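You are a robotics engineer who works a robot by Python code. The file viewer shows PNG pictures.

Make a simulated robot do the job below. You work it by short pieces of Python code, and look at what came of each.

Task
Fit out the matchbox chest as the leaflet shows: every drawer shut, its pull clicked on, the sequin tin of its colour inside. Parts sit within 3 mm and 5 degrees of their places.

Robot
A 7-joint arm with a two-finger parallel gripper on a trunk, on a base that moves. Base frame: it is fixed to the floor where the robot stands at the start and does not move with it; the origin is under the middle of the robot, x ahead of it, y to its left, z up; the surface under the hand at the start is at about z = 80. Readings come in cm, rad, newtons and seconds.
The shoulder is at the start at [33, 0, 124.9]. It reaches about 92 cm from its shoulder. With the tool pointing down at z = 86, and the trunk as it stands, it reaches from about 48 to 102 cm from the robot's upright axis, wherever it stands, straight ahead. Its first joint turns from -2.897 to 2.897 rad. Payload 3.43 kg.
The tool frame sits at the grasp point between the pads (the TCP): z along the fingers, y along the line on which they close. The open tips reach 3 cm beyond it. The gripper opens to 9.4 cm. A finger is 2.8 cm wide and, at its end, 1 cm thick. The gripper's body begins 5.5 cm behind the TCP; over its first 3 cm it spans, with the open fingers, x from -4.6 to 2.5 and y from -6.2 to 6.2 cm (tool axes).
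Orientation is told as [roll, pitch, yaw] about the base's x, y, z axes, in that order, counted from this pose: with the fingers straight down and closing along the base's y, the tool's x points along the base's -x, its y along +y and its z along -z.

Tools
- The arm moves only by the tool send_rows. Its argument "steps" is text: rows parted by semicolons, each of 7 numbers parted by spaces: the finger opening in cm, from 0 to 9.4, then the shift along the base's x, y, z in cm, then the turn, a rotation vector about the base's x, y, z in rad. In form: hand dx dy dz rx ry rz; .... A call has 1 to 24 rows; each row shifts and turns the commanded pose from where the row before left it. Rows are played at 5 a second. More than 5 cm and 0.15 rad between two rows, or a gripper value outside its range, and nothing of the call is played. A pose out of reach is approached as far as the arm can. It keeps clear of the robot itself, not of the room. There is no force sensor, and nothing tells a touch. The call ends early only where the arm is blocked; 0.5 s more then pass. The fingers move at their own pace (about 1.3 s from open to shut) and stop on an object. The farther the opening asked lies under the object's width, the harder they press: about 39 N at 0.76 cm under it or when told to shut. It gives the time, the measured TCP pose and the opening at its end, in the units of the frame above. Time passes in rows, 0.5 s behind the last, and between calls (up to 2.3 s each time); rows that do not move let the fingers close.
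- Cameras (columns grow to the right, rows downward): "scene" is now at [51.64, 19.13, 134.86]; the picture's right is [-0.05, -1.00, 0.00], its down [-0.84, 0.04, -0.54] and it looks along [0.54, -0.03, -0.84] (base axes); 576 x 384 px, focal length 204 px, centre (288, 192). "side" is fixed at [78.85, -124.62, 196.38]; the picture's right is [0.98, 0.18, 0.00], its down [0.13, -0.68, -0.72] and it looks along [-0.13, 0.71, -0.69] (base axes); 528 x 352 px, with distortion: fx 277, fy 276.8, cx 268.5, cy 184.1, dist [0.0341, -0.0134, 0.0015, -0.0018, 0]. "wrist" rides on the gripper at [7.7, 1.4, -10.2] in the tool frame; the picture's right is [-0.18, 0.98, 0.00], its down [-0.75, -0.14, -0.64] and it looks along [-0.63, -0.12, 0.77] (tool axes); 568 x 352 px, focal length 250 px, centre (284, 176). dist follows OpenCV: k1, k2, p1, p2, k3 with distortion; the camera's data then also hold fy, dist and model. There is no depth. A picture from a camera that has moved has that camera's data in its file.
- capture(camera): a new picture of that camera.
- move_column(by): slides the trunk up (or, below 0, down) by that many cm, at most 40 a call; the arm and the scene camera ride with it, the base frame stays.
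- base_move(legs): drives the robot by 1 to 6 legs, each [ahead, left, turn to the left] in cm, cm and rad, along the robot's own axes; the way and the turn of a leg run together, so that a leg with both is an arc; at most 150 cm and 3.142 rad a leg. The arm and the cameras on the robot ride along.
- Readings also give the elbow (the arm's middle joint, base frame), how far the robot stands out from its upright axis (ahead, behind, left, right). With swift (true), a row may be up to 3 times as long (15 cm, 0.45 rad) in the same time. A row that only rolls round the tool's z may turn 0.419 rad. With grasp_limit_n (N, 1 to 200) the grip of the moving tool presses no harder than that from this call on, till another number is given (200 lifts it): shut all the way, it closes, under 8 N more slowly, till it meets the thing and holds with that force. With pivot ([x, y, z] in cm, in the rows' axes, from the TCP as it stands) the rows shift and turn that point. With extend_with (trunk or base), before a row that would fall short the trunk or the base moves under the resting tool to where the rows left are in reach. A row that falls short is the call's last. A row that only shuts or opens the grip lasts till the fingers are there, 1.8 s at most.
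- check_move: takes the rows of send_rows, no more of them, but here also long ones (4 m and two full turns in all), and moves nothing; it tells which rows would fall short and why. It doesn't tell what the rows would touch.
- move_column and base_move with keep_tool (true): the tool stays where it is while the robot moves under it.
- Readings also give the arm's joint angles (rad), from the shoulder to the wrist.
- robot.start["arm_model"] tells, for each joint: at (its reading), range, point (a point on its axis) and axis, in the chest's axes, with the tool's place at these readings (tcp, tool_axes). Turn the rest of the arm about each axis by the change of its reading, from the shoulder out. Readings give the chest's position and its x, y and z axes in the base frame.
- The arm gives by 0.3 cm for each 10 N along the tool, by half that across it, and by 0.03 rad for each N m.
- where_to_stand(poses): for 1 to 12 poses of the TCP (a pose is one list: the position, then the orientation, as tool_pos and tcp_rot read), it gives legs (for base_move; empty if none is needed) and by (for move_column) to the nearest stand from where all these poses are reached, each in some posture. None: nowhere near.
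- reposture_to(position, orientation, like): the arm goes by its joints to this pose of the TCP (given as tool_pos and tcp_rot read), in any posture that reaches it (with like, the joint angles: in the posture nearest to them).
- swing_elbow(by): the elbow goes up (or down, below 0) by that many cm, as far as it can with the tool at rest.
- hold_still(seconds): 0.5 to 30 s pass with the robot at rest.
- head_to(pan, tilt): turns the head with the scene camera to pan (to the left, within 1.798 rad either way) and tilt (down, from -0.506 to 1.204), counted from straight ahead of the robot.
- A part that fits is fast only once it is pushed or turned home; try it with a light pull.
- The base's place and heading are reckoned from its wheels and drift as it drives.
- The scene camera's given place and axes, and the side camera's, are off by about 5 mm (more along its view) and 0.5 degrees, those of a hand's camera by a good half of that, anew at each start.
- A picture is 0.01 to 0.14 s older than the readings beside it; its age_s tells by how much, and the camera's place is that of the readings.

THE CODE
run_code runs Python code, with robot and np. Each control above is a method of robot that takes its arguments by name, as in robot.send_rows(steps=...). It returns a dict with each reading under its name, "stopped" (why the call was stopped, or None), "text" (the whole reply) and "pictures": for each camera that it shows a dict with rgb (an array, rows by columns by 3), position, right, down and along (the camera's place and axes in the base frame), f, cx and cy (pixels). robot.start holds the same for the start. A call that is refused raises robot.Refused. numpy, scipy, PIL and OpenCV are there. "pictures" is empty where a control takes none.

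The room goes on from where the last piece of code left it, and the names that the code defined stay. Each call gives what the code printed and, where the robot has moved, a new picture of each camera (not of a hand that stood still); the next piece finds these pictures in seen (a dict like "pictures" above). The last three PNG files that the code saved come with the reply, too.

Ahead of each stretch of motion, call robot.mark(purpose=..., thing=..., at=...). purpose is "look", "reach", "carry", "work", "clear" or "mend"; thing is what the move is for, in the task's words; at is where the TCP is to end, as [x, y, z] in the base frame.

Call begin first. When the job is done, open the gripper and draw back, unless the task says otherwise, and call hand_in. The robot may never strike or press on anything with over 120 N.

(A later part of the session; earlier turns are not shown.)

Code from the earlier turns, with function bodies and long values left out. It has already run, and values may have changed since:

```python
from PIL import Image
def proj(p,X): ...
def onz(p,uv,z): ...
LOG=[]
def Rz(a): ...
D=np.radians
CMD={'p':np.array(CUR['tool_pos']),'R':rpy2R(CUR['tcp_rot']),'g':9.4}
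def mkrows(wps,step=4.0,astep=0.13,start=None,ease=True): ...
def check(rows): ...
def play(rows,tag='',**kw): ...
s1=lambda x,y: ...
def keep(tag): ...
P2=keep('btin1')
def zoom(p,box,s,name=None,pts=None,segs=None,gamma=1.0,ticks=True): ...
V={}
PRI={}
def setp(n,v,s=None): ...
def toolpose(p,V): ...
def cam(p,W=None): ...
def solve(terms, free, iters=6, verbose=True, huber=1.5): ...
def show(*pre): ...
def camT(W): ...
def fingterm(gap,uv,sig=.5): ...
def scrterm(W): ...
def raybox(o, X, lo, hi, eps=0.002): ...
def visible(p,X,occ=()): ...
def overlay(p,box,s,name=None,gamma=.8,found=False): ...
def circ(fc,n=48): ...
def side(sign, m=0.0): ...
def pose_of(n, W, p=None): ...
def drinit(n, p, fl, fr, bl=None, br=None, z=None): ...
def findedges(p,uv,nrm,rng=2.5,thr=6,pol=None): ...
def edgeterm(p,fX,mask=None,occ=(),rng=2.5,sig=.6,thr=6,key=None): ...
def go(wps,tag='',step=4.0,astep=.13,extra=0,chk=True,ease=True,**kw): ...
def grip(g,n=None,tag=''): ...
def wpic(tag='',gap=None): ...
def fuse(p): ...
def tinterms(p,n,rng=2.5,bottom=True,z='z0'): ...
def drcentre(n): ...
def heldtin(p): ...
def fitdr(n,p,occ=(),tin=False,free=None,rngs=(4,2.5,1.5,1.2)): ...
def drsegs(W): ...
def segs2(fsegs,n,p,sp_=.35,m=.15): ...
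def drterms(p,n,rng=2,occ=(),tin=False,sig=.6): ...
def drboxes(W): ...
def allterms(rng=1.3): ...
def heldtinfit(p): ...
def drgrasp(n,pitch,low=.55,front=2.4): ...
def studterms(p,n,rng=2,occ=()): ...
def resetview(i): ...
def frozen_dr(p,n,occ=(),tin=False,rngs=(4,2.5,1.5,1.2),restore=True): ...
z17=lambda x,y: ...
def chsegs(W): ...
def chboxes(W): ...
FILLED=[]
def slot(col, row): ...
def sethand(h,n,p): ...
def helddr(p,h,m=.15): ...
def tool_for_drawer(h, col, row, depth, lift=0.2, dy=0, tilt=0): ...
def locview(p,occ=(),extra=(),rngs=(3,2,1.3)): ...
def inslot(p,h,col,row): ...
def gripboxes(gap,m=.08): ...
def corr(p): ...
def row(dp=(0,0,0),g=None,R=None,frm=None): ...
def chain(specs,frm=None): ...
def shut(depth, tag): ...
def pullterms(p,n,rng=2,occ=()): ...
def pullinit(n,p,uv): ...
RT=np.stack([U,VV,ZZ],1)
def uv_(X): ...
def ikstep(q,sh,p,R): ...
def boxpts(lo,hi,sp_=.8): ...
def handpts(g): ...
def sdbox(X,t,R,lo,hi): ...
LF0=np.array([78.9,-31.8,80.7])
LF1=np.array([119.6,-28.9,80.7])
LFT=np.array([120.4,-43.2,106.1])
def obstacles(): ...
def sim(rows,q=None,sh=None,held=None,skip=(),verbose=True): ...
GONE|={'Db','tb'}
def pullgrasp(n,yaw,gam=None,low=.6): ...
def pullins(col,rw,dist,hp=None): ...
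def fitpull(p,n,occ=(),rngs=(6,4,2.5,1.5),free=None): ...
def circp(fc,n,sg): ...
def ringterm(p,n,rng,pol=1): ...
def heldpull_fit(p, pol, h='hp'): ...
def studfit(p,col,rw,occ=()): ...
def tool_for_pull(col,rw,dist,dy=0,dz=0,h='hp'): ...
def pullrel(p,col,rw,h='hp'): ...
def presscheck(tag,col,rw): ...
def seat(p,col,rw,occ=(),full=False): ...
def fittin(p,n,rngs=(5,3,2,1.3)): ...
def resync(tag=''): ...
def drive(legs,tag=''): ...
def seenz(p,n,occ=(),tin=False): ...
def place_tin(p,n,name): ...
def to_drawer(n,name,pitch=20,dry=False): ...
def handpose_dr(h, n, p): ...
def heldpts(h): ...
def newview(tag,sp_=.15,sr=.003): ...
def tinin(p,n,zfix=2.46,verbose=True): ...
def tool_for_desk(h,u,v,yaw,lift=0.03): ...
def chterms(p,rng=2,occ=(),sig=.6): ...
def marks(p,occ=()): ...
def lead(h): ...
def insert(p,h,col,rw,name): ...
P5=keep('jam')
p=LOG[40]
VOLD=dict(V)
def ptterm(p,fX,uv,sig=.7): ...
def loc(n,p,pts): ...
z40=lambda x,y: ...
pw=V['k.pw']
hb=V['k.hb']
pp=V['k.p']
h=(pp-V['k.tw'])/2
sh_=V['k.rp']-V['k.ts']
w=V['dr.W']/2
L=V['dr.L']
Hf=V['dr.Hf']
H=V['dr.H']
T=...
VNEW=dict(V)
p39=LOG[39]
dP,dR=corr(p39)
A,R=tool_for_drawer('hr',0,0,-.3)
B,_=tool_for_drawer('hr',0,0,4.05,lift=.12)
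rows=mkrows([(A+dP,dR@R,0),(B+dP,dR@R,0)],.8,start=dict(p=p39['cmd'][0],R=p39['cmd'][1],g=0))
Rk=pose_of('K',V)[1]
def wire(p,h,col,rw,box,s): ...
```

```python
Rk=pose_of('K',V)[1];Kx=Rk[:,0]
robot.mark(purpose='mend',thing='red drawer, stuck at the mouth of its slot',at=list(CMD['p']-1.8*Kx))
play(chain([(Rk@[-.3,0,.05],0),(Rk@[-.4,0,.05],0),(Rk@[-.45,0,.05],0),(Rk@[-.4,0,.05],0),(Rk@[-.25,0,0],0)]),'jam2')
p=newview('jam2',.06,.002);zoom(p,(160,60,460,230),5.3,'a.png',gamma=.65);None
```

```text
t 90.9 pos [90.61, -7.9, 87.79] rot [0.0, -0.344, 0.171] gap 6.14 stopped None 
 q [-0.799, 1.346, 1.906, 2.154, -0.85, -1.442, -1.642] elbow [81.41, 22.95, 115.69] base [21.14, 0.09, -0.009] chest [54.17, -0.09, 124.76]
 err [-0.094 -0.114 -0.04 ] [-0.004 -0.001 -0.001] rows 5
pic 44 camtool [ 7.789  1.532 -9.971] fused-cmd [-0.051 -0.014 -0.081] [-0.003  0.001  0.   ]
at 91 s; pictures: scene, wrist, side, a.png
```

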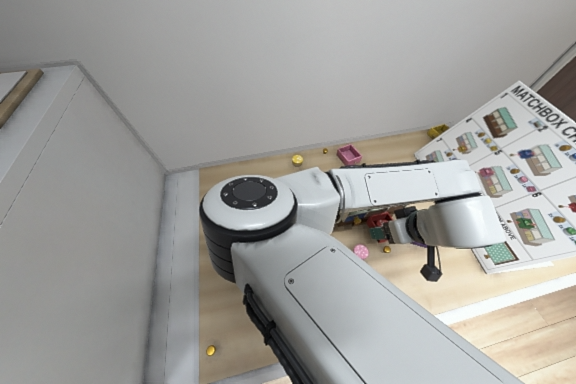

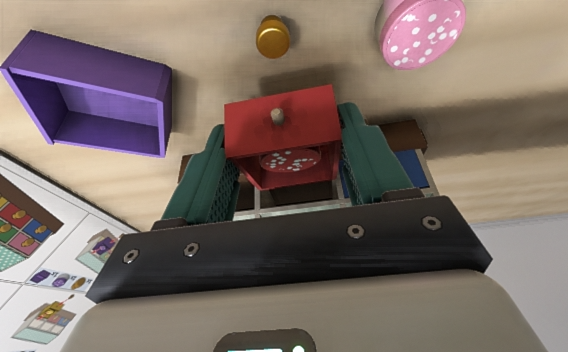

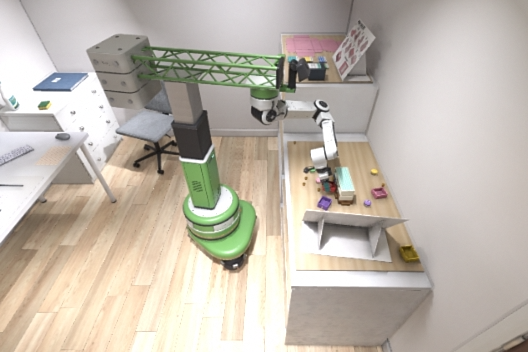

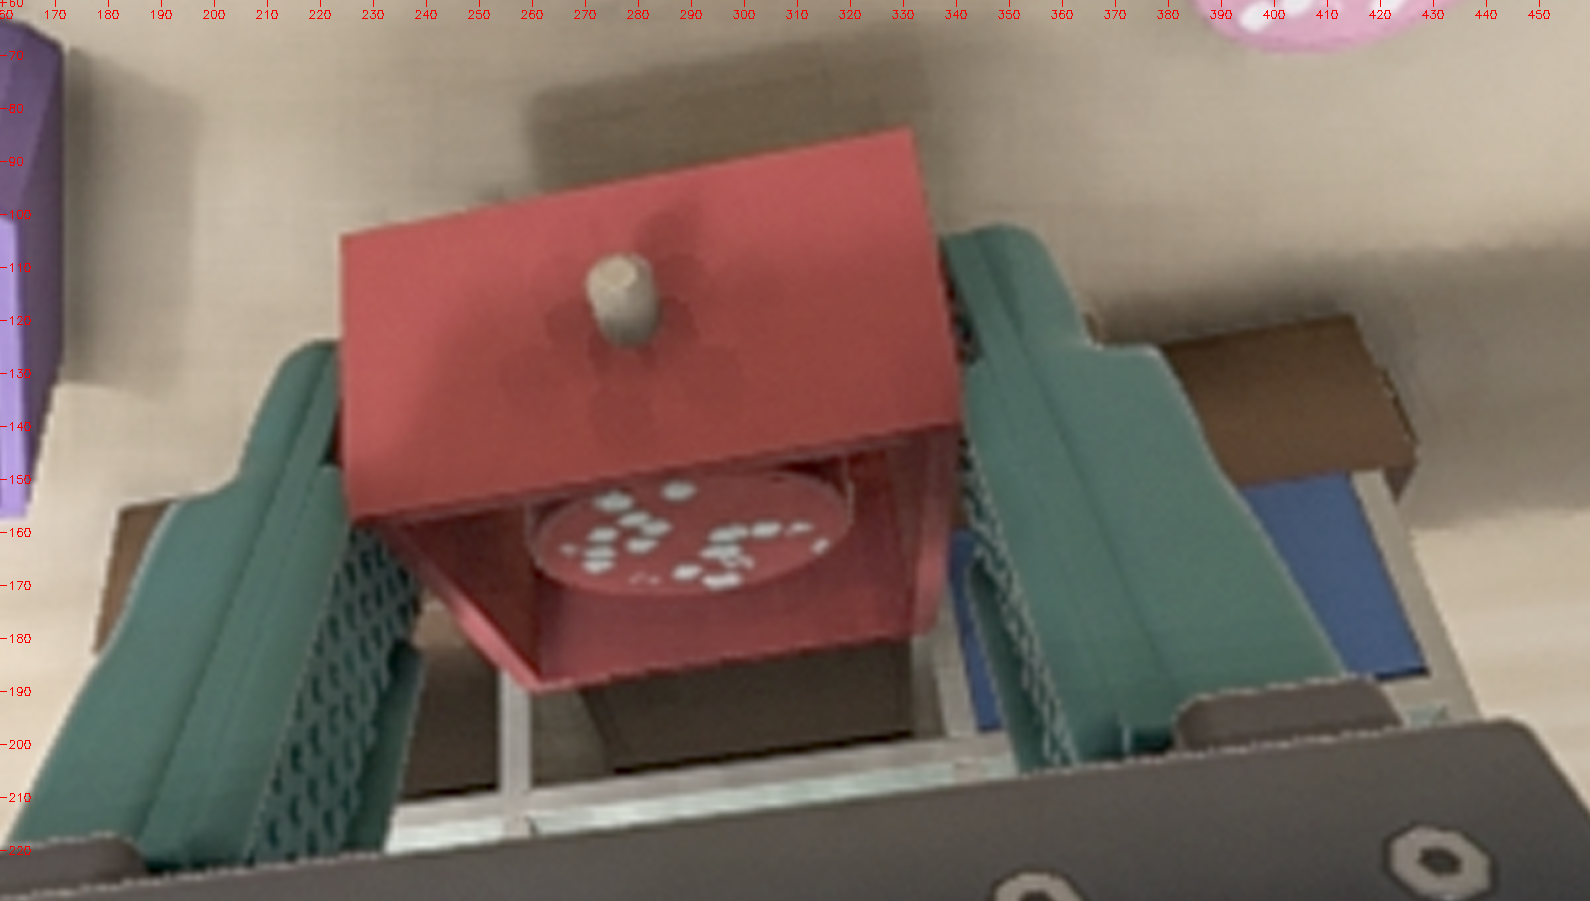

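```python
p=LOG[44]
fitdr('hr',p,(),True,rngs=(2,1.5,1.2));tinin(p,'hr')
def shiftall(k0,k1,names):
    da=k1[2]-k0[2];Rr=Rz(da)[:2,:2]
    for n in names:
        X=Rr@(np.array([V[n+'.x'],V[n+'.y']])-k0[:2])+k1[:2];V[n+'.x'],V[n+'.y']=X
        if n[0]=='D':V[n+'.a']+=da
LOOSE=['Dv','Dg','Dp','tp','tg','ty','tv','PB','PC','PD','PE','PF']
k0=np.array([VOLD['K.x'],VOLD['K.y'],VOLD['K.a']]);k1=np.array([V['K.x'],V['K.y'],k0[2]]);V['K.a']=k0[2];shiftall(k0,k1,LOOSE)
for k in'xyz':PRI['v44.'+k]=(0,.15)
ex=marks(p)+[lambda r:tinterms(p,'tp',r)[0],lambda r:tinterms(p,'tp',r)[1],lambda r:pullterms(p,'PD',r)[0],lambda r:pullterms(p,'PD',r)[1]]
T=locview(p,helddr(p,'hr',.2),ex,rngs=(5,3,2,1.3));print([(len(f(V)),np.sqrt((f(V)**2).mean()).round(2)) for f in T]);inslot(p,'hr',0,0)
OFF=np.array([*(k1-k0)[:2],0]);print(OFF)
LF0=LF0+OFF;LF1=LF1+OFF;LFT=LFT+OFF;OFF=np.zeros(3)
dP,dR=corr(p);print(dP)
Q,RQ=tool_for_desk('hr',73.3,-28.5,-5,lift=.03);Q=Q+[0,0,dP[2]]
Lv,RL=tool_for_drawer('hr',0,0,-3.5,lift=1.2)
wps=[(Lv,RL,0),(Q+[0,0,3.7],RQ,0),(Q,RQ,0)]
sim([dict(r,gap=6.1) for r in mkrows(wps,1.6,.07)],held=heldpts('hr'));overlay(p,(0,0,470,240),3.4,'a.png',gamma=.7);None
```

```text
hr n 93 rms 0.51
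hr.x=2.733(0.013)  hr.y=-0.014(0.009)  hr.z=2.534(0.022)  hr.a=-0.010(0.004)  hr.b=0.547(0.002)  hr.c=-0.020(0.005)
44 tin off centre [-0.03  0.04] top 2.48 28 0.54
loc n 278 rms 0.55
v44.x=0.054(0.008)  v44.rx=-0.003(0.001)  v44.y=-0.081(0.008)  v44.ry=0.000(0.001)  v44.z=-0.113(0.007)  v44.rz=0.004(0.001)
[(51, np.float64(0.69)), (153, np.float64(0.26)), (25, np.float64(1.02)), (10, np.float64(0.99)), (21, np.float64(0.71)), (18, np.float64(0.48))]
back [-1.344  0.05  -0.753]
front [-7.956  0.082  0.631]
ang (yaw,pitch,roll deg) [-0.274 11.818 -1.08 ]
[1.89  0.163 0.   ]
[-0.004  0.096  0.194]
ik err 0.0002 q end [-0.48  1.17  2.12  2.42 -0.4  -1.77 -1.93] min margin [2.07 0.82 0.44 0.08 2.06 0.16 1.07] elbow [ 85.  13. 109.]
   held/desk 0.2@13, fingers/desk 0.5@13, held/chest 1.2@0, held/Dv 1.5@5, held/plinth 1.5@0, held/PD 1.8@0, held/pull10 2.3@0, fingers/tp 2.4@0, fingers/Dv 2.4@2 | rows 14
at 91 s; pictures: a.png
```

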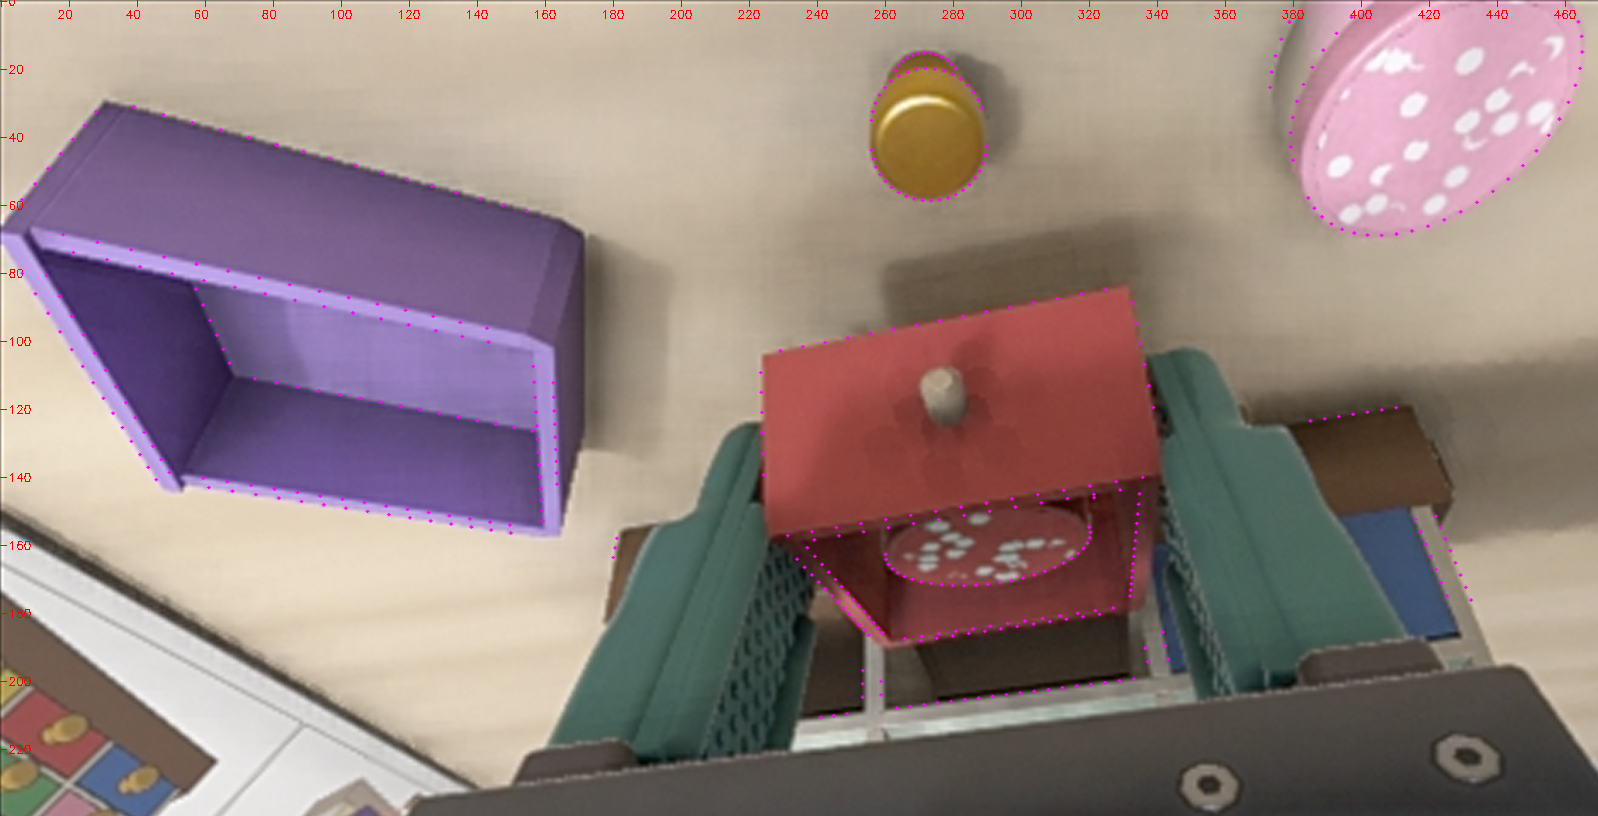

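```python
V['hr.c']=-.008;V['hr.a']=-.004
Q,RQ=tool_for_desk('hr',73.3,-28.5,-5,lift=.0);Q=Q+[0,0,.15]
wps=[(Lv,RL,0),(Q+[0,0,3.7],RQ,0),(Q+[0,0,.8],RQ,0),(Q,RQ,0)]
robot.mark(purpose='mend',thing='red drawer, slipped in the grip',at=list(Q))
go(wps,'jam3',step=1.6,astep=.07)
grip(7.4)
X=RT@[73.3,-28.5,0];setp('Dr.x',X[0]);setp('Dr.y',X[1]);setp('Dr.a',D(-5));GONE.discard('Dr')
p=wpic('jam4');fitdr('Dr',p,(),True,rngs=(5,3,2,1.5,1.2));o=tinin(p,'Dr');overlay(p,(190,60,390,220),6,'b.png',gamma=.7)
c=seenz(p,'Dr',(),True);print(c)
G,RG=drgrasp('Dr',20);G=G+corr(p)[0]+[0,0,c[2]-V['z0']]
go([(G,RG,7.4)],'jam5',step=1.2,astep=.09)
p=wpic('jam5');fitdr('Dr',p,(),True);o=tinin(p,'Dr');overlay(p,(190,60,390,220),6,'a.png',gamma=.7);None
```

```text
t 94.2 pos [78.06, -15.69, 84.53] rot [0.006, -0.548, -0.086] gap 6.14 stopped None 
 q [-0.494, 1.168, 2.129, 2.416, -0.387, -1.751, -1.929] elbow [84.94, 12.74, 108.66] base [21.14, 0.09, -0.009] chest [54.12, -0.03, 124.83]
 err [-0.051 -0.084 -0.045] [-0.001 -0.001  0.001] rows 14
t 94.9 pos [78.08, -15.67, 84.49] rot [0.006, -0.548, -0.086] gap 7.44 stopped None 
 q [-0.496, 1.168, 2.129, 2.416, -0.387, -1.751, -1.929] elbow [84.94, 12.74, 108.66] base [21.14, 0.09, -0.009] chest [54.12, -0.02, 124.83]
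 err [-0.031 -0.064 -0.085] [-0.001 -0.001  0.001] rows 1
pic 45 camtool [  7.827   1.27  -10.065] fused-cmd [-0.021 -0.049 -0.08 ] [-0.001  0.001  0.002]
Dr n 94 rms 1.07
Dr.x=77.147(0.012)  Dr.y=-15.575(0.009)  Dr.a=-0.098(0.003)
45 tin off centre [0.09 0.05] top 2.48 28 0.64
[ 80.455 -15.877  80.887]
t 96.2 pos [77.14, -15.69, 84.66] rot [-0.001, -0.348, -0.098] gap 7.44 stopped None 
 q [-0.555, 1.182, 2.054, 2.374, -0.621, -1.632, -1.824] elbow [84.27, 14.68, 109.39] base [21.14, 0.09, -0.009] chest [54.12, -0.02, 124.83]
 err [-0.086 -0.158 -0.155] [-0.001  0.001 -0.001] rows 4
pic 46 camtool [  7.831   1.485 -10.257] fused-cmd [-0.058 -0.052 -0.062] [-0.001  0.001  0.   ]
Dr n 95 rms 0.6
Dr.x=77.082(0.010)  Dr.y=-15.569(0.009)  Dr.a=-0.090(0.003)
46 tin off centre [-0.01  0.03] top 2.47 28 0.54
at 96 s; pictures: scene, wrist, side, b.png, a.png
```

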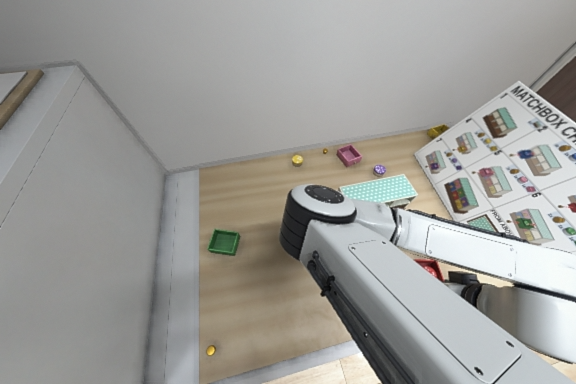

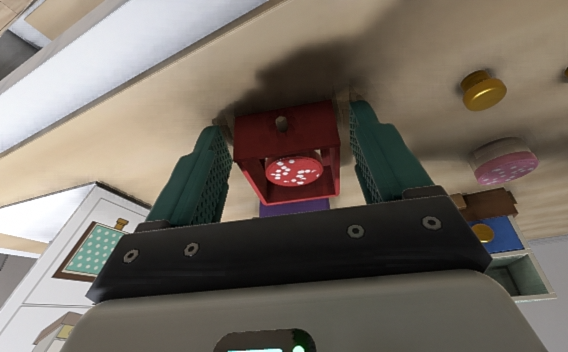

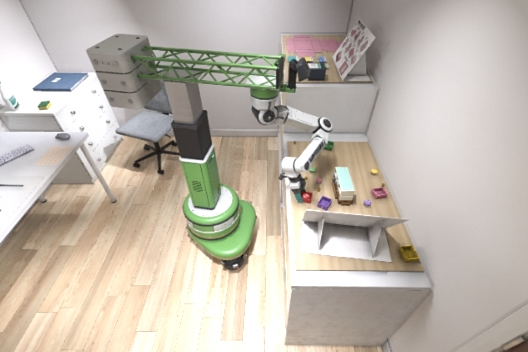

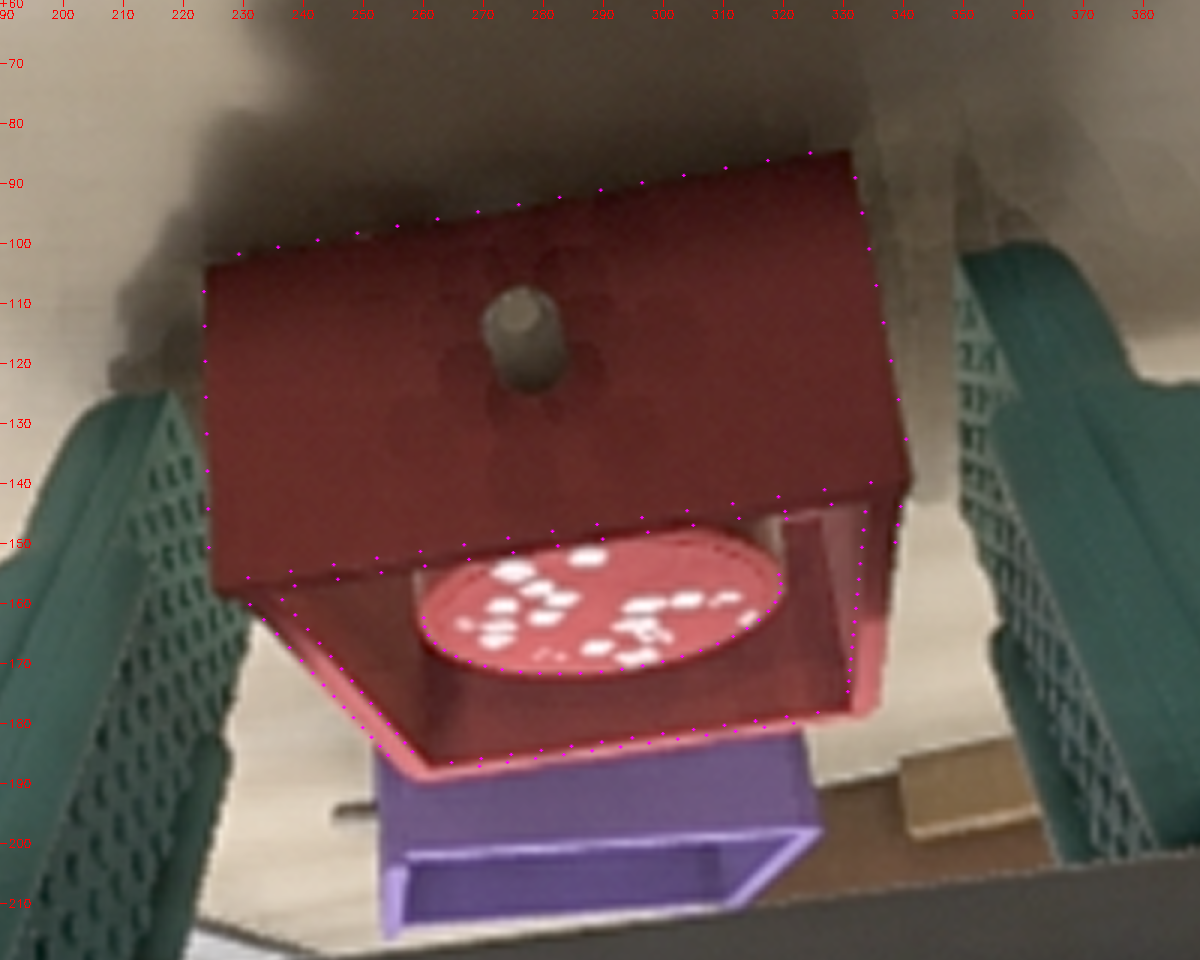

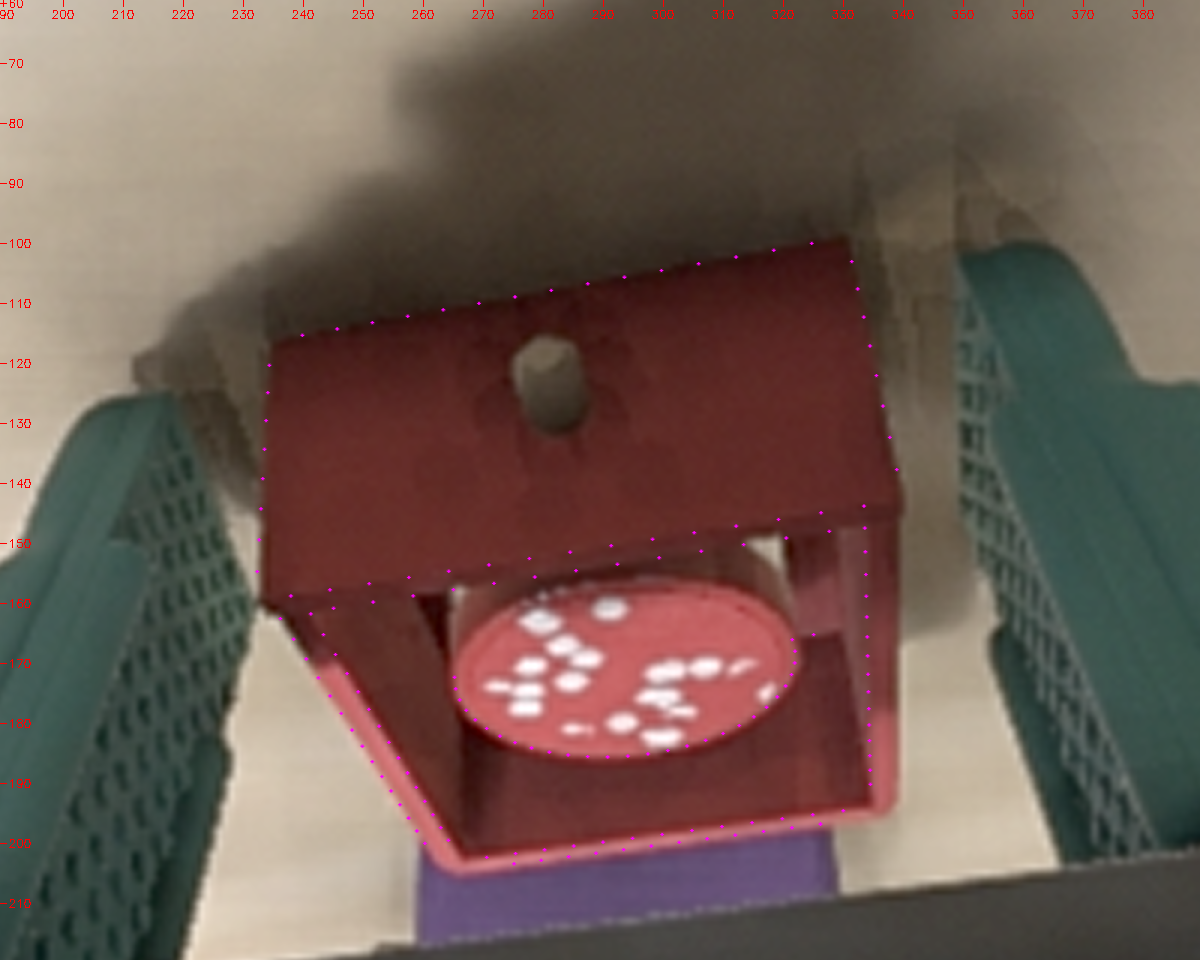

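```python
def slotterms(p,col,rw,rng,occ):
    def sg(W):
        s=np.array([0,col*W['k.p'],W['k.hb']+rw*W['k.rp']]);h=(W['k.p']-W['k.tw'])/2;z=W['k.rp']-W['k.ts'];F=(-1,0,0);o=W['k.tw']
        return [(s+[0,h,0],s+[0,h,z],(0,1,0),F),(s+[0,-h,0],s+[0,-h,z],(0,-1,0),F),(s+[0,-h,z],s+[0,h,z],(0,0,1),F),(s+[0,-h-o,0],s+[0,-h-o,z],(0,1,0),F)]
    vis=globals()['visible']
    def vis2(p,X,occ=()):
        c=cam(p);o=c['position'];uv=proj(c,X);t,R=toolpose(p,V);ok=uv[:,1]<232.6-(uv[:,0]-120)*.119
        for lo,hi in gripboxes(p['gap'],.03):ok&=~raybox((o-t)@R,(X-t)@R,lo,hi)
        for (t,R,boxes) in occ:
            for lo,hi in boxes:ok&=~raybox((o-t)@R,(X-t)@R,lo,hi)
        return ok
    globals()['visible']=vis2
    try:return edgeterm(p,segs2(sg,'K',p,sp_=.08,m=.12),occ=occ,rng=rng,key='slot',sig=.5,thr=8)
    finally:globals()['visible']=vis
def helddr2(p,h,m=.08):
    t,R=pose_of(h,V,p);return [(t,R,[([-m,-2.88-m,-m],[6.35,2.88+m,2.97+m]),([-m,-2.77-m,-m],[6.75+m,2.77+m,2.97+m])])]
def mouth(tag,h,col,rw,fit=True):
    p=newview(tag,.15,.002)
    if fit:fitdr(h,p,(),True,rngs=(2,1.5,1.2))
    oc=helddr2(p,h)
    T=locview(p,helddr(p,h,.12),marks(p)+[lambda r:slotterms(p,col,rw,r,helddr2(p,h))],rngs=(4,2.5,1.5,1.3));r=T[-1](V);print('slot pts',len(r),np.sqrt((r**2).mean()).round(2) if len(r) else'')
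    inslot(p,h,col,rw);print('cmd-seen',pose_of('K',V)[1].T@corr(p)[0]);return p
def straight(wps,tag,step):
    rows=[];st=CMD
    for w in wps:
        rr=mkrows([w],step,start=st,ease=False);rows+=rr;st=rr[-1]
    return play(rows,tag)
handpose_dr('hr','Dr',p)
grip(0,14);GONE.add('Dr')
dP=np.array([0.02,.1,.17]);P,R=tool_for_drawer('hr',0,0,-.45,lift=.22)
robot.mark(purpose='carry',thing='red drawer',at=list(P))
G=CMD['p'].copy()
wps=[(G+[0,.3,3.2],None,0),(P+dP-5.5*Kx+[0,-.3,.9],R,0),(P+dP-2.2*Kx,R,0)]
rows=mkrows(wps,2.0,.08);rows+=chain([(Kx*w,0) for w in(.8,.7,.45,.25)],rows[-1])
sim([dict(r,gap=5.8) for r in rows],held=heldpts('hr'));print(check(rows))
play(rows,'rdr6')
p=mouth('rdr6','hr',0,0);tinin(p,'hr')
Image.fromarray(wire(p,'hr',0,0,(235,165,365,225),12)).save('a.png');overlay(p,(235,165,365,225),12,'b.png',gamma=.55);None
```

```text
hr.x=1.449(0.013)  hr.y=0.020(0.009)  hr.z=3.593(0.022)  hr.a=0.000(0.004)  hr.b=0.348(0.002)  hr.c=0.000(0.005)
t 98.1 pos [77.14, -15.68, 84.69] rot [-0.003, -0.348, -0.096] gap 5.78 stopped None 
 q [-0.55, 1.189, 2.058, 2.374, -0.625, -1.625, -1.831] elbow [84.47, 14.57, 109.58] base [21.14, 0.09, -0.009] chest [54.12, -0.02, 124.88]
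 err [-0.086 -0.148 -0.125] [-0.003  0.001  0.001] rows 1
ik err 0.0003 q end [-0.79  1.34  1.91  2.18 -0.84 -1.46 -1.67] min margin [2.07 0.82 0.54 0.13 2.03 0.31 1.14] elbow [ 82.  23. 115.]
   held/chest 0.4@13, held/PD 1.3@9, held/desk 1.5@0, held/Dv 1.8@5, fingers/desk 2.0@0, held/plinth 2.1@11, fingers/Dv 2.4@10, held/pull10 2.4@10, fingers/tp 2.5@13 | rows 14
every row is in reach
t 101.2 pos [89.93, -8.32, 87.93] rot [-0.008, -0.351, 0.168] gap 5.78 stopped None 
 q [-0.796, 1.34, 1.902, 2.182, -0.838, -1.461, -1.662] elbow [81.58, 23.11, 115.3] base [21.14, 0.09, -0.009] chest [53.98, -0.12, 124.59]
 err [ 0.009 -0.266 -0.035] [-0.007 -0.004 -0.006] rows 14
pic 47 camtool [  7.802   1.416 -10.12 ] fused-cmd [-0.029 -0.138 -0.043] [-0.005 -0.003 -0.006]
hr n 91 rms 0.47
hr.x=1.485(0.016)  hr.y=0.025(0.009)  hr.z=3.585(0.024)  hr.a=0.001(0.002)  hr.b=0.349(0.002)  hr.c=-0.001(0.002)
loc n 250 rms 0.34
v47.x=0.119(0.013)  v47.rx=-0.001(0.001)  v47.y=-0.133(0.015)  v47.ry=0.001(0.002)  v47.z=-0.085(0.010)  v47.rz=0.005(0.001)
slot pts 84 0.33
back [-0.405 -0.204  0.258]
front [-7.16  -0.209  0.257]
ang (yaw,pitch,roll deg) [ 0.037 -0.015 -0.455]
cmd-seen [-0.043  0.283  0.128]
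47 tin off centre [-0.06  0.04] top 2.47 28 0.76
at 101 s; pictures: scene, wrist, side, a.png, b.png
```

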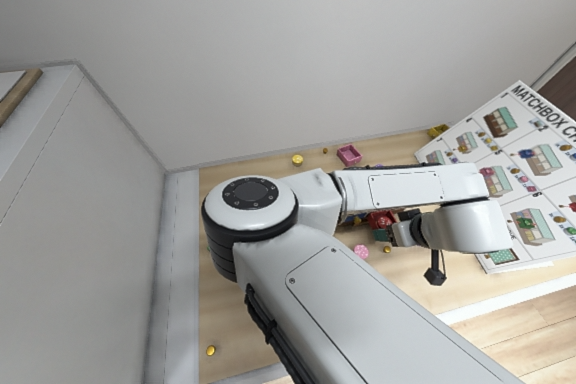

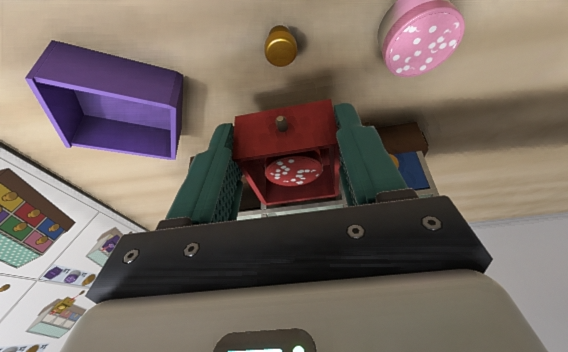

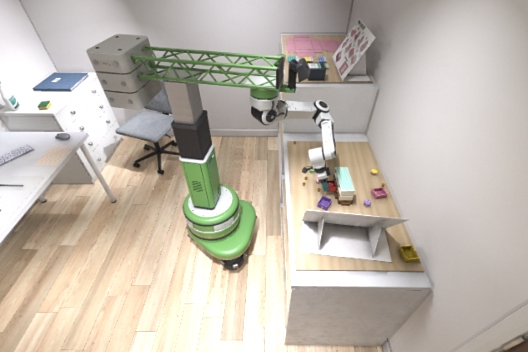

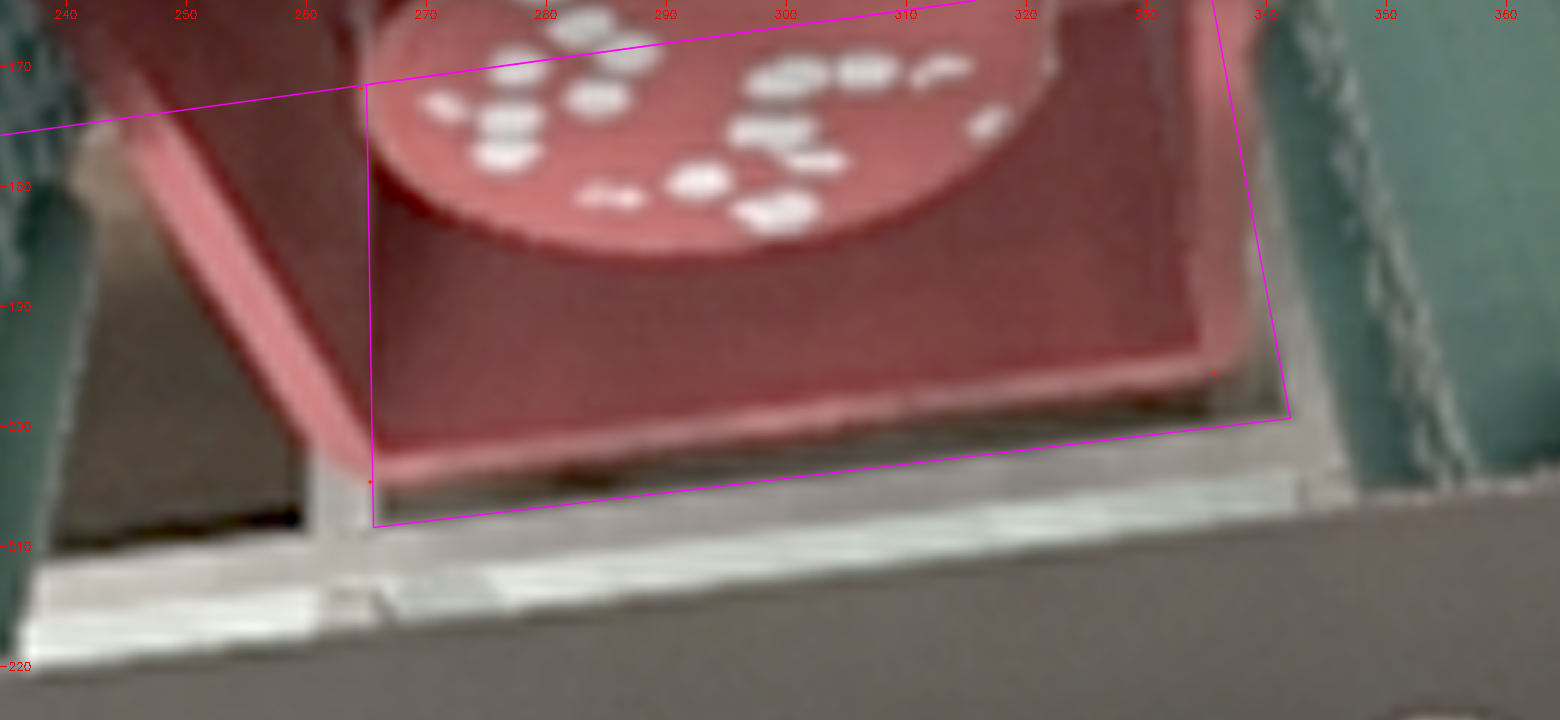

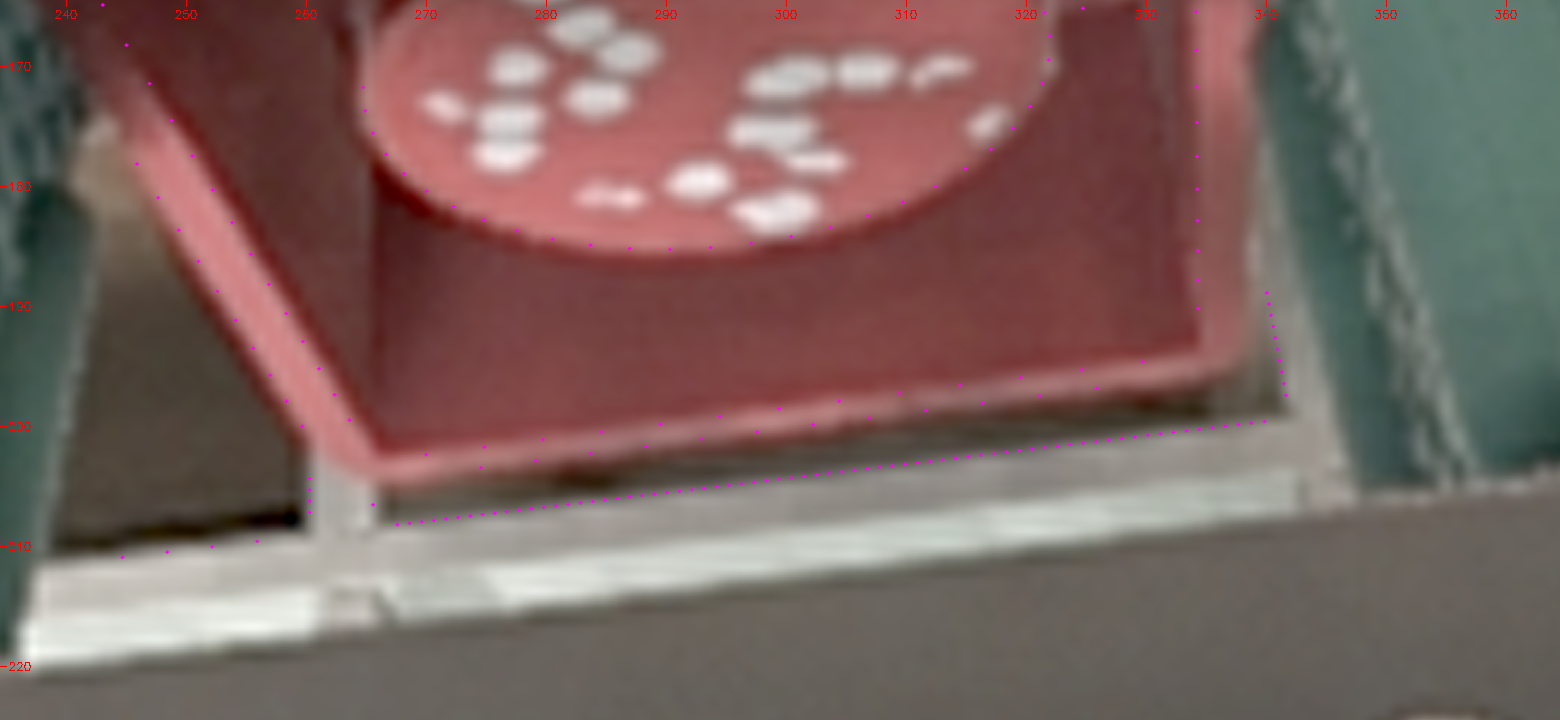

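```python
def aim(p,h,col,rw,depth,lift=.2):
    dP,dR=corr(p);A,R=tool_for_drawer(h,col,rw,depth,lift);return (A+dP,dR@R,0)
straight([aim(p,'hr',0,0,-.2)],'rdr7',.5)
p=mouth('rdr7','hr',0,0,fit=False)
Image.fromarray(wire(p,'hr',0,0,(235,165,365,225),12)).save('a.png')
```

```text
t 101.7 pos [89.96, -7.97, 87.9] rot [0.004, -0.353, 0.165] gap 5.78 stopped None 
 q [-0.796, 1.344, 1.906, 2.178, -0.838, -1.463, -1.656] elbow [81.59, 23.2, 115.05] base [21.14, 0.09, -0.009] chest [53.97, -0.12, 124.59]
 err [-0.134 -0.126 -0.008] [-0.003 -0.006 -0.004] rows 1
pic 48 camtool [ 7.724  1.447 -9.991] fused-cmd [-0.081 -0.056 -0.057] [-0.003 -0.004 -0.004]
loc n 253 rms 0.33
v48.x=0.125(0.014)  v48.rx=-0.002(0.001)  v48.y=-0.152(0.014)  v48.ry=0.001(0.002)  v48.z=-0.063(0.010)  v48.rz=0.005(0.001)
slot pts 86 0.29
back [-0.228  0.082  0.22 ]
front [-6.984  0.074  0.208]
ang (yaw,pitch,roll deg) [ 0.064 -0.099  0.061]
cmd-seen [-0.007  0.212  0.12 ]
at 102 s; pictures: scene, wrist, side, a.png
```

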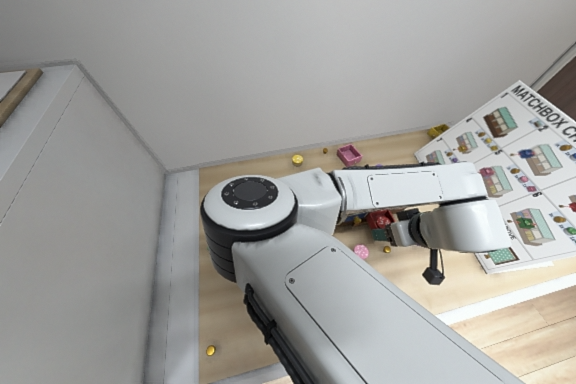

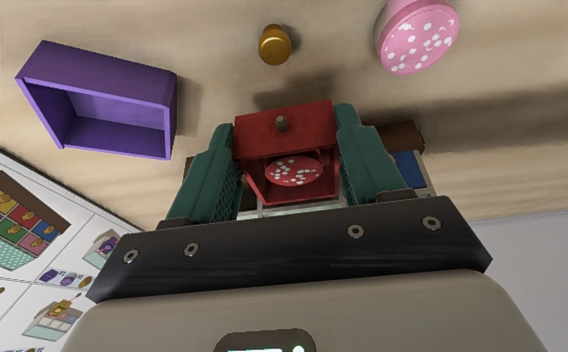

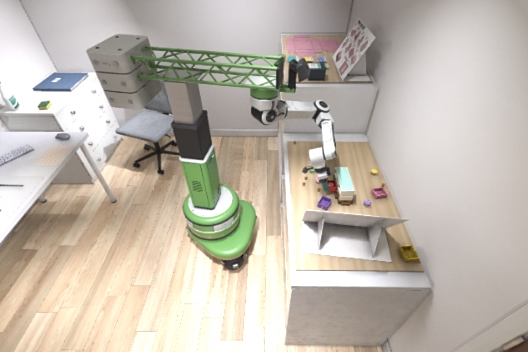

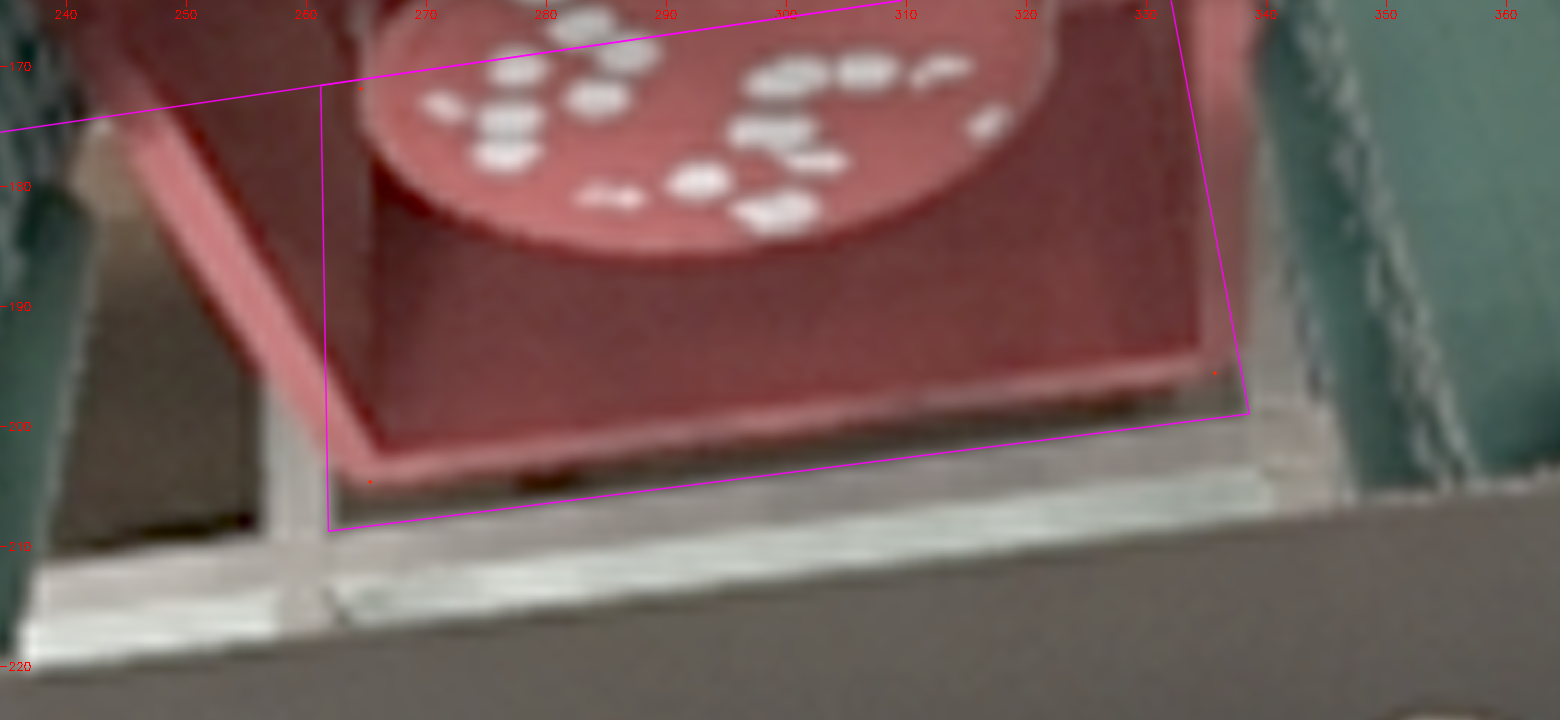

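```python
play(chain([(Rk@[.3,-.02,-.01],0),(Rk@[.32,0,-.01],0)]),'rdr8')
p=mouth('rdr8','hr',0,0,fit=False)
Image.fromarray(wire(p,'hr',0,0,(235,165,365,225),12)).save('a.png')
```

```text
t 102.6 pos [90.69, -8.02, 87.88] rot [0.002, -0.352, 0.165] gap 5.78 stopped None 
 q [-0.796, 1.346, 1.899, 2.159, -0.845, -1.452, -1.639] elbow [81.59, 23.2, 115.05] base [21.14, 0.09, -0.009] chest [53.97, -0.12, 124.59]
 err [-0.019 -0.26  -0.008] [-0.005 -0.005 -0.005] rows 2
pic 49 camtool [  7.695   1.572 -10.142] fused-cmd [-0.024 -0.096 -0.013] [-0.004 -0.005 -0.005]
loc n 260 rms 0.38
v49.x=0.071(0.013)  v49.rx=-0.000(0.001)  v49.y=-0.152(0.013)  v49.ry=0.001(0.002)  v49.z=-0.124(0.009)  v49.rz=0.006(0.001)
slot pts 81 0.38
back [0.391 0.022 0.187]
front [-6.364  0.014  0.17 ]
ang (yaw,pitch,roll deg) [ 0.067 -0.146  0.083]
cmd-seen [-0.004  0.252  0.138]
at 103 s; pictures: scene, wrist, side, a.png
```

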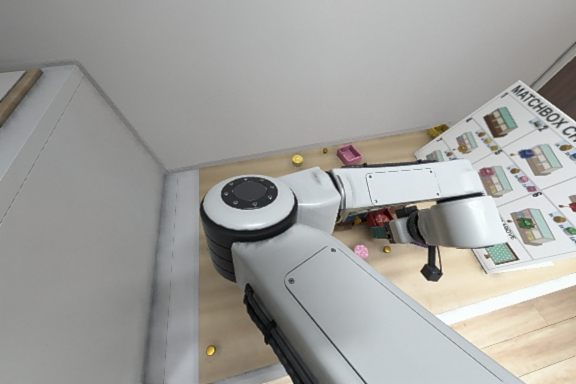

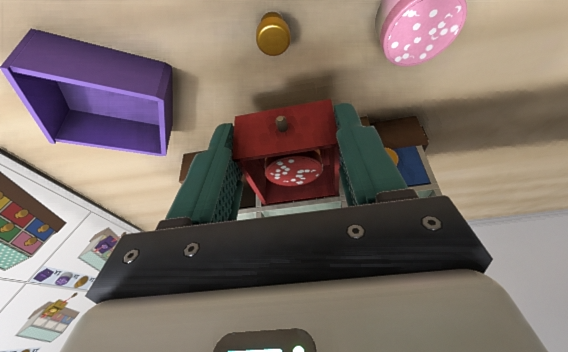

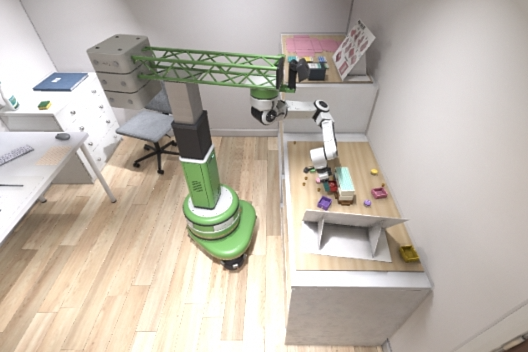

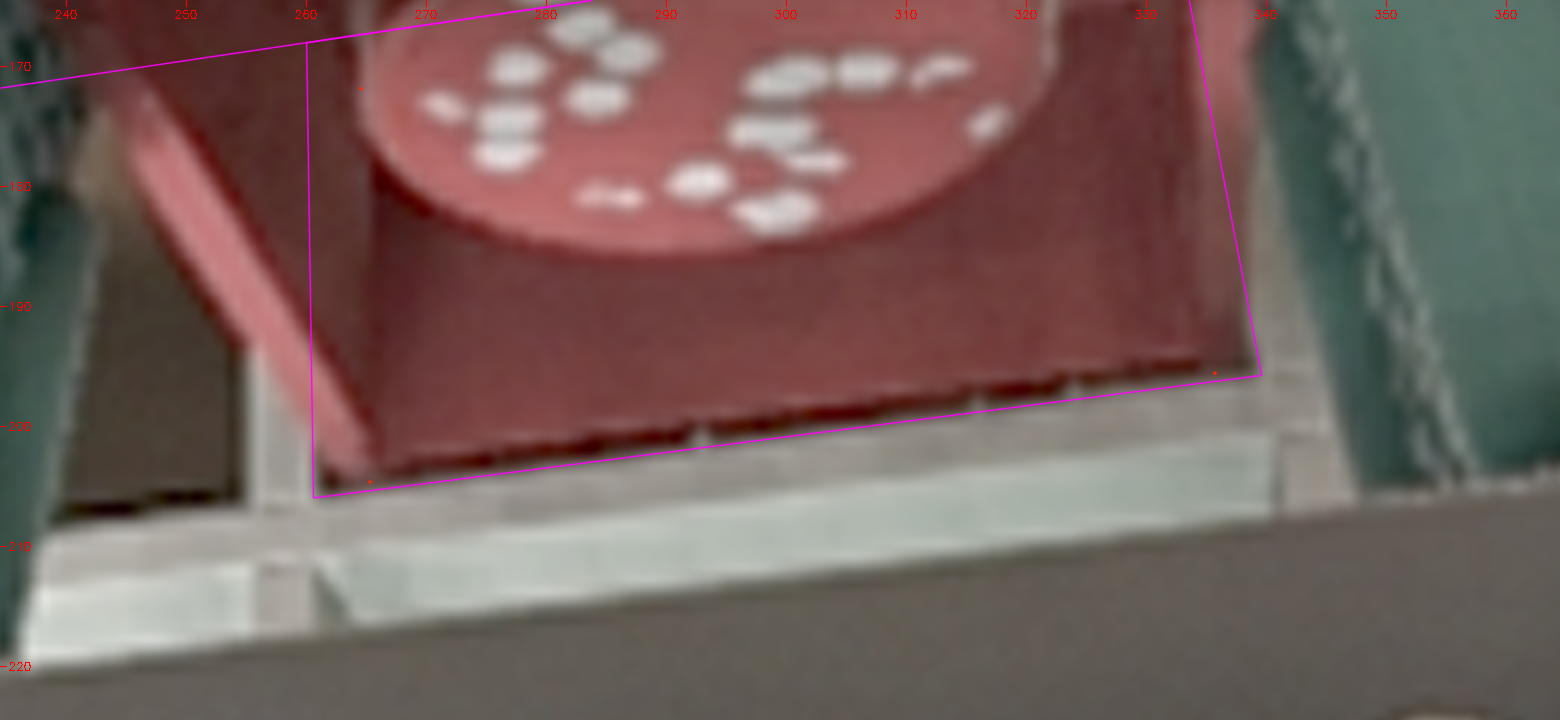

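```python
def depth_of(p,h):
    t,Rk=pose_of('K',V);return (Rk.T@(pose_of(h,V,p)[0]-t))[0]+V['dr.L']
def slide_in(p,h,col,rw,name):
    Rk=pose_of('K',V)[1];ld=lead(h);depth=min(4.05,V['dr.L']-ld[0]-.3);d=depth-depth_of(p,h)
    play(chain([(Rk@[d*w,0,-.07*w],0) for w in(.14,.2,.22,.2,.15,.09)]),name+'in')
    p=newview(name+'in',.15,.002);old=np.array([V[h+'.x'],V[h+'.z']]);oc=helddr(p,h,.2)
    locview(p,oc,marks(p));inslot(p,h,col,rw);lag=Rk.T@corr(p)[0];print('cmd-seen',lag)
    zoom(p,(200,80,380,220),5,'b.png',gamma=.7);assert abs(depth_of(p,h)-depth)<.2 and abs(p['gap']-5.77)<.1
    return p
def shut(p,h,col,rw,name):
    Rk=pose_of('K',V)[1];ld=lead(h);d=depth_of(p,h)
    back=ld[0]+.45;fw=.45+V['dr.L']-d;Kx=Rk[:,0];dz=np.array([0,0,min(0,1.5-ld[2])])
    robot.mark(purpose='work',thing=name+' drawer',at=list(CMD['p']+Kx*(fw-back)))
    play(chain([((0,0,0),6.5),(-Kx*back*.3,6.5),(-Kx*back*.45+dz,6.5),(-Kx*back*.25,6.5),((0,0,0),3.3)]+[(Kx*fw*w,3.3) for w in(.13,.18,.21,.2,.15,.08,.05)]),name+'shut')
    FILLED.append((col,rw));p=newview(name+'shut',.15,.002);locview(p,(),marks(p));so=studfit(p,col,rw);overlay(p,(200,80,400,220),7,'a.png',gamma=.7);return p,so
p=slide_in(p,'hr',0,0,'red')
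p,so=shut(p,'hr',0,0,'red')
```

```text
t 104.0 pos [94.06, -7.38, 87.96] rot [0.002, -0.352, 0.165] gap 5.78 stopped None 
 q [-0.796, 1.361, 1.88, 2.059, -0.88, -1.388, -1.553] elbow [81.83, 23.13, 115.88] base [21.14, 0.09, -0.009] chest [53.97, -0.12, 124.64]
 err [-0.149 -0.225  0.142] [-0.005 -0.005 -0.005] rows 6
pic 50 camtool [ 7.826  1.501 -9.966] fused-cmd [-0.108 -0.091  0.002] [-0.004 -0.004 -0.004]
loc n 188 rms 0.58
v50.x=0.033(0.008)  v50.rx=-0.001(0.001)  v50.y=-0.134(0.011)  v50.ry=0.003(0.001)  v50.z=-0.102(0.008)  v50.rz=0.005(0.001)
back [3.818 0.059 0.14 ]
front [-2.937  0.057  0.138]
ang (yaw,pitch,roll deg) [ 0.016 -0.015  0.071]
cmd-seen [0.113 0.208 0.1  ]
t 109.6 pos [94.57, -7.28, 87.72] rot [0.003, -0.35, 0.166] gap 3.3 stopped None 
 q [-0.794, 1.356, 1.874, 2.042, -0.883, -1.389, -1.541] elbow [81.77, 22.86, 115.89] base [21.14, 0.09, -0.009] chest [53.97, -0.18, 124.64]
 err [-0.059 -0.197 -0.063] [-0.005 -0.003 -0.004] rows 12
pic 51 camtool [  7.795   1.391 -10.091] fused-cmd [-0.06  -0.109 -0.072] [-0.003 -0.002 -0.002]
loc n 210 rms 0.64
v51.x=-0.014(0.007)  v51.rx=-0.001(0.001)  v51.y=-0.123(0.012)  v51.ry=0.001(0.001)  v51.z=-0.074(0.007)  v51.rz=0.006(0.001)
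drawer front vs slot [ 0.126 -0.007  0.003] 29
at 110 s; pictures: scene, wrist, side, b.png, a.png
```

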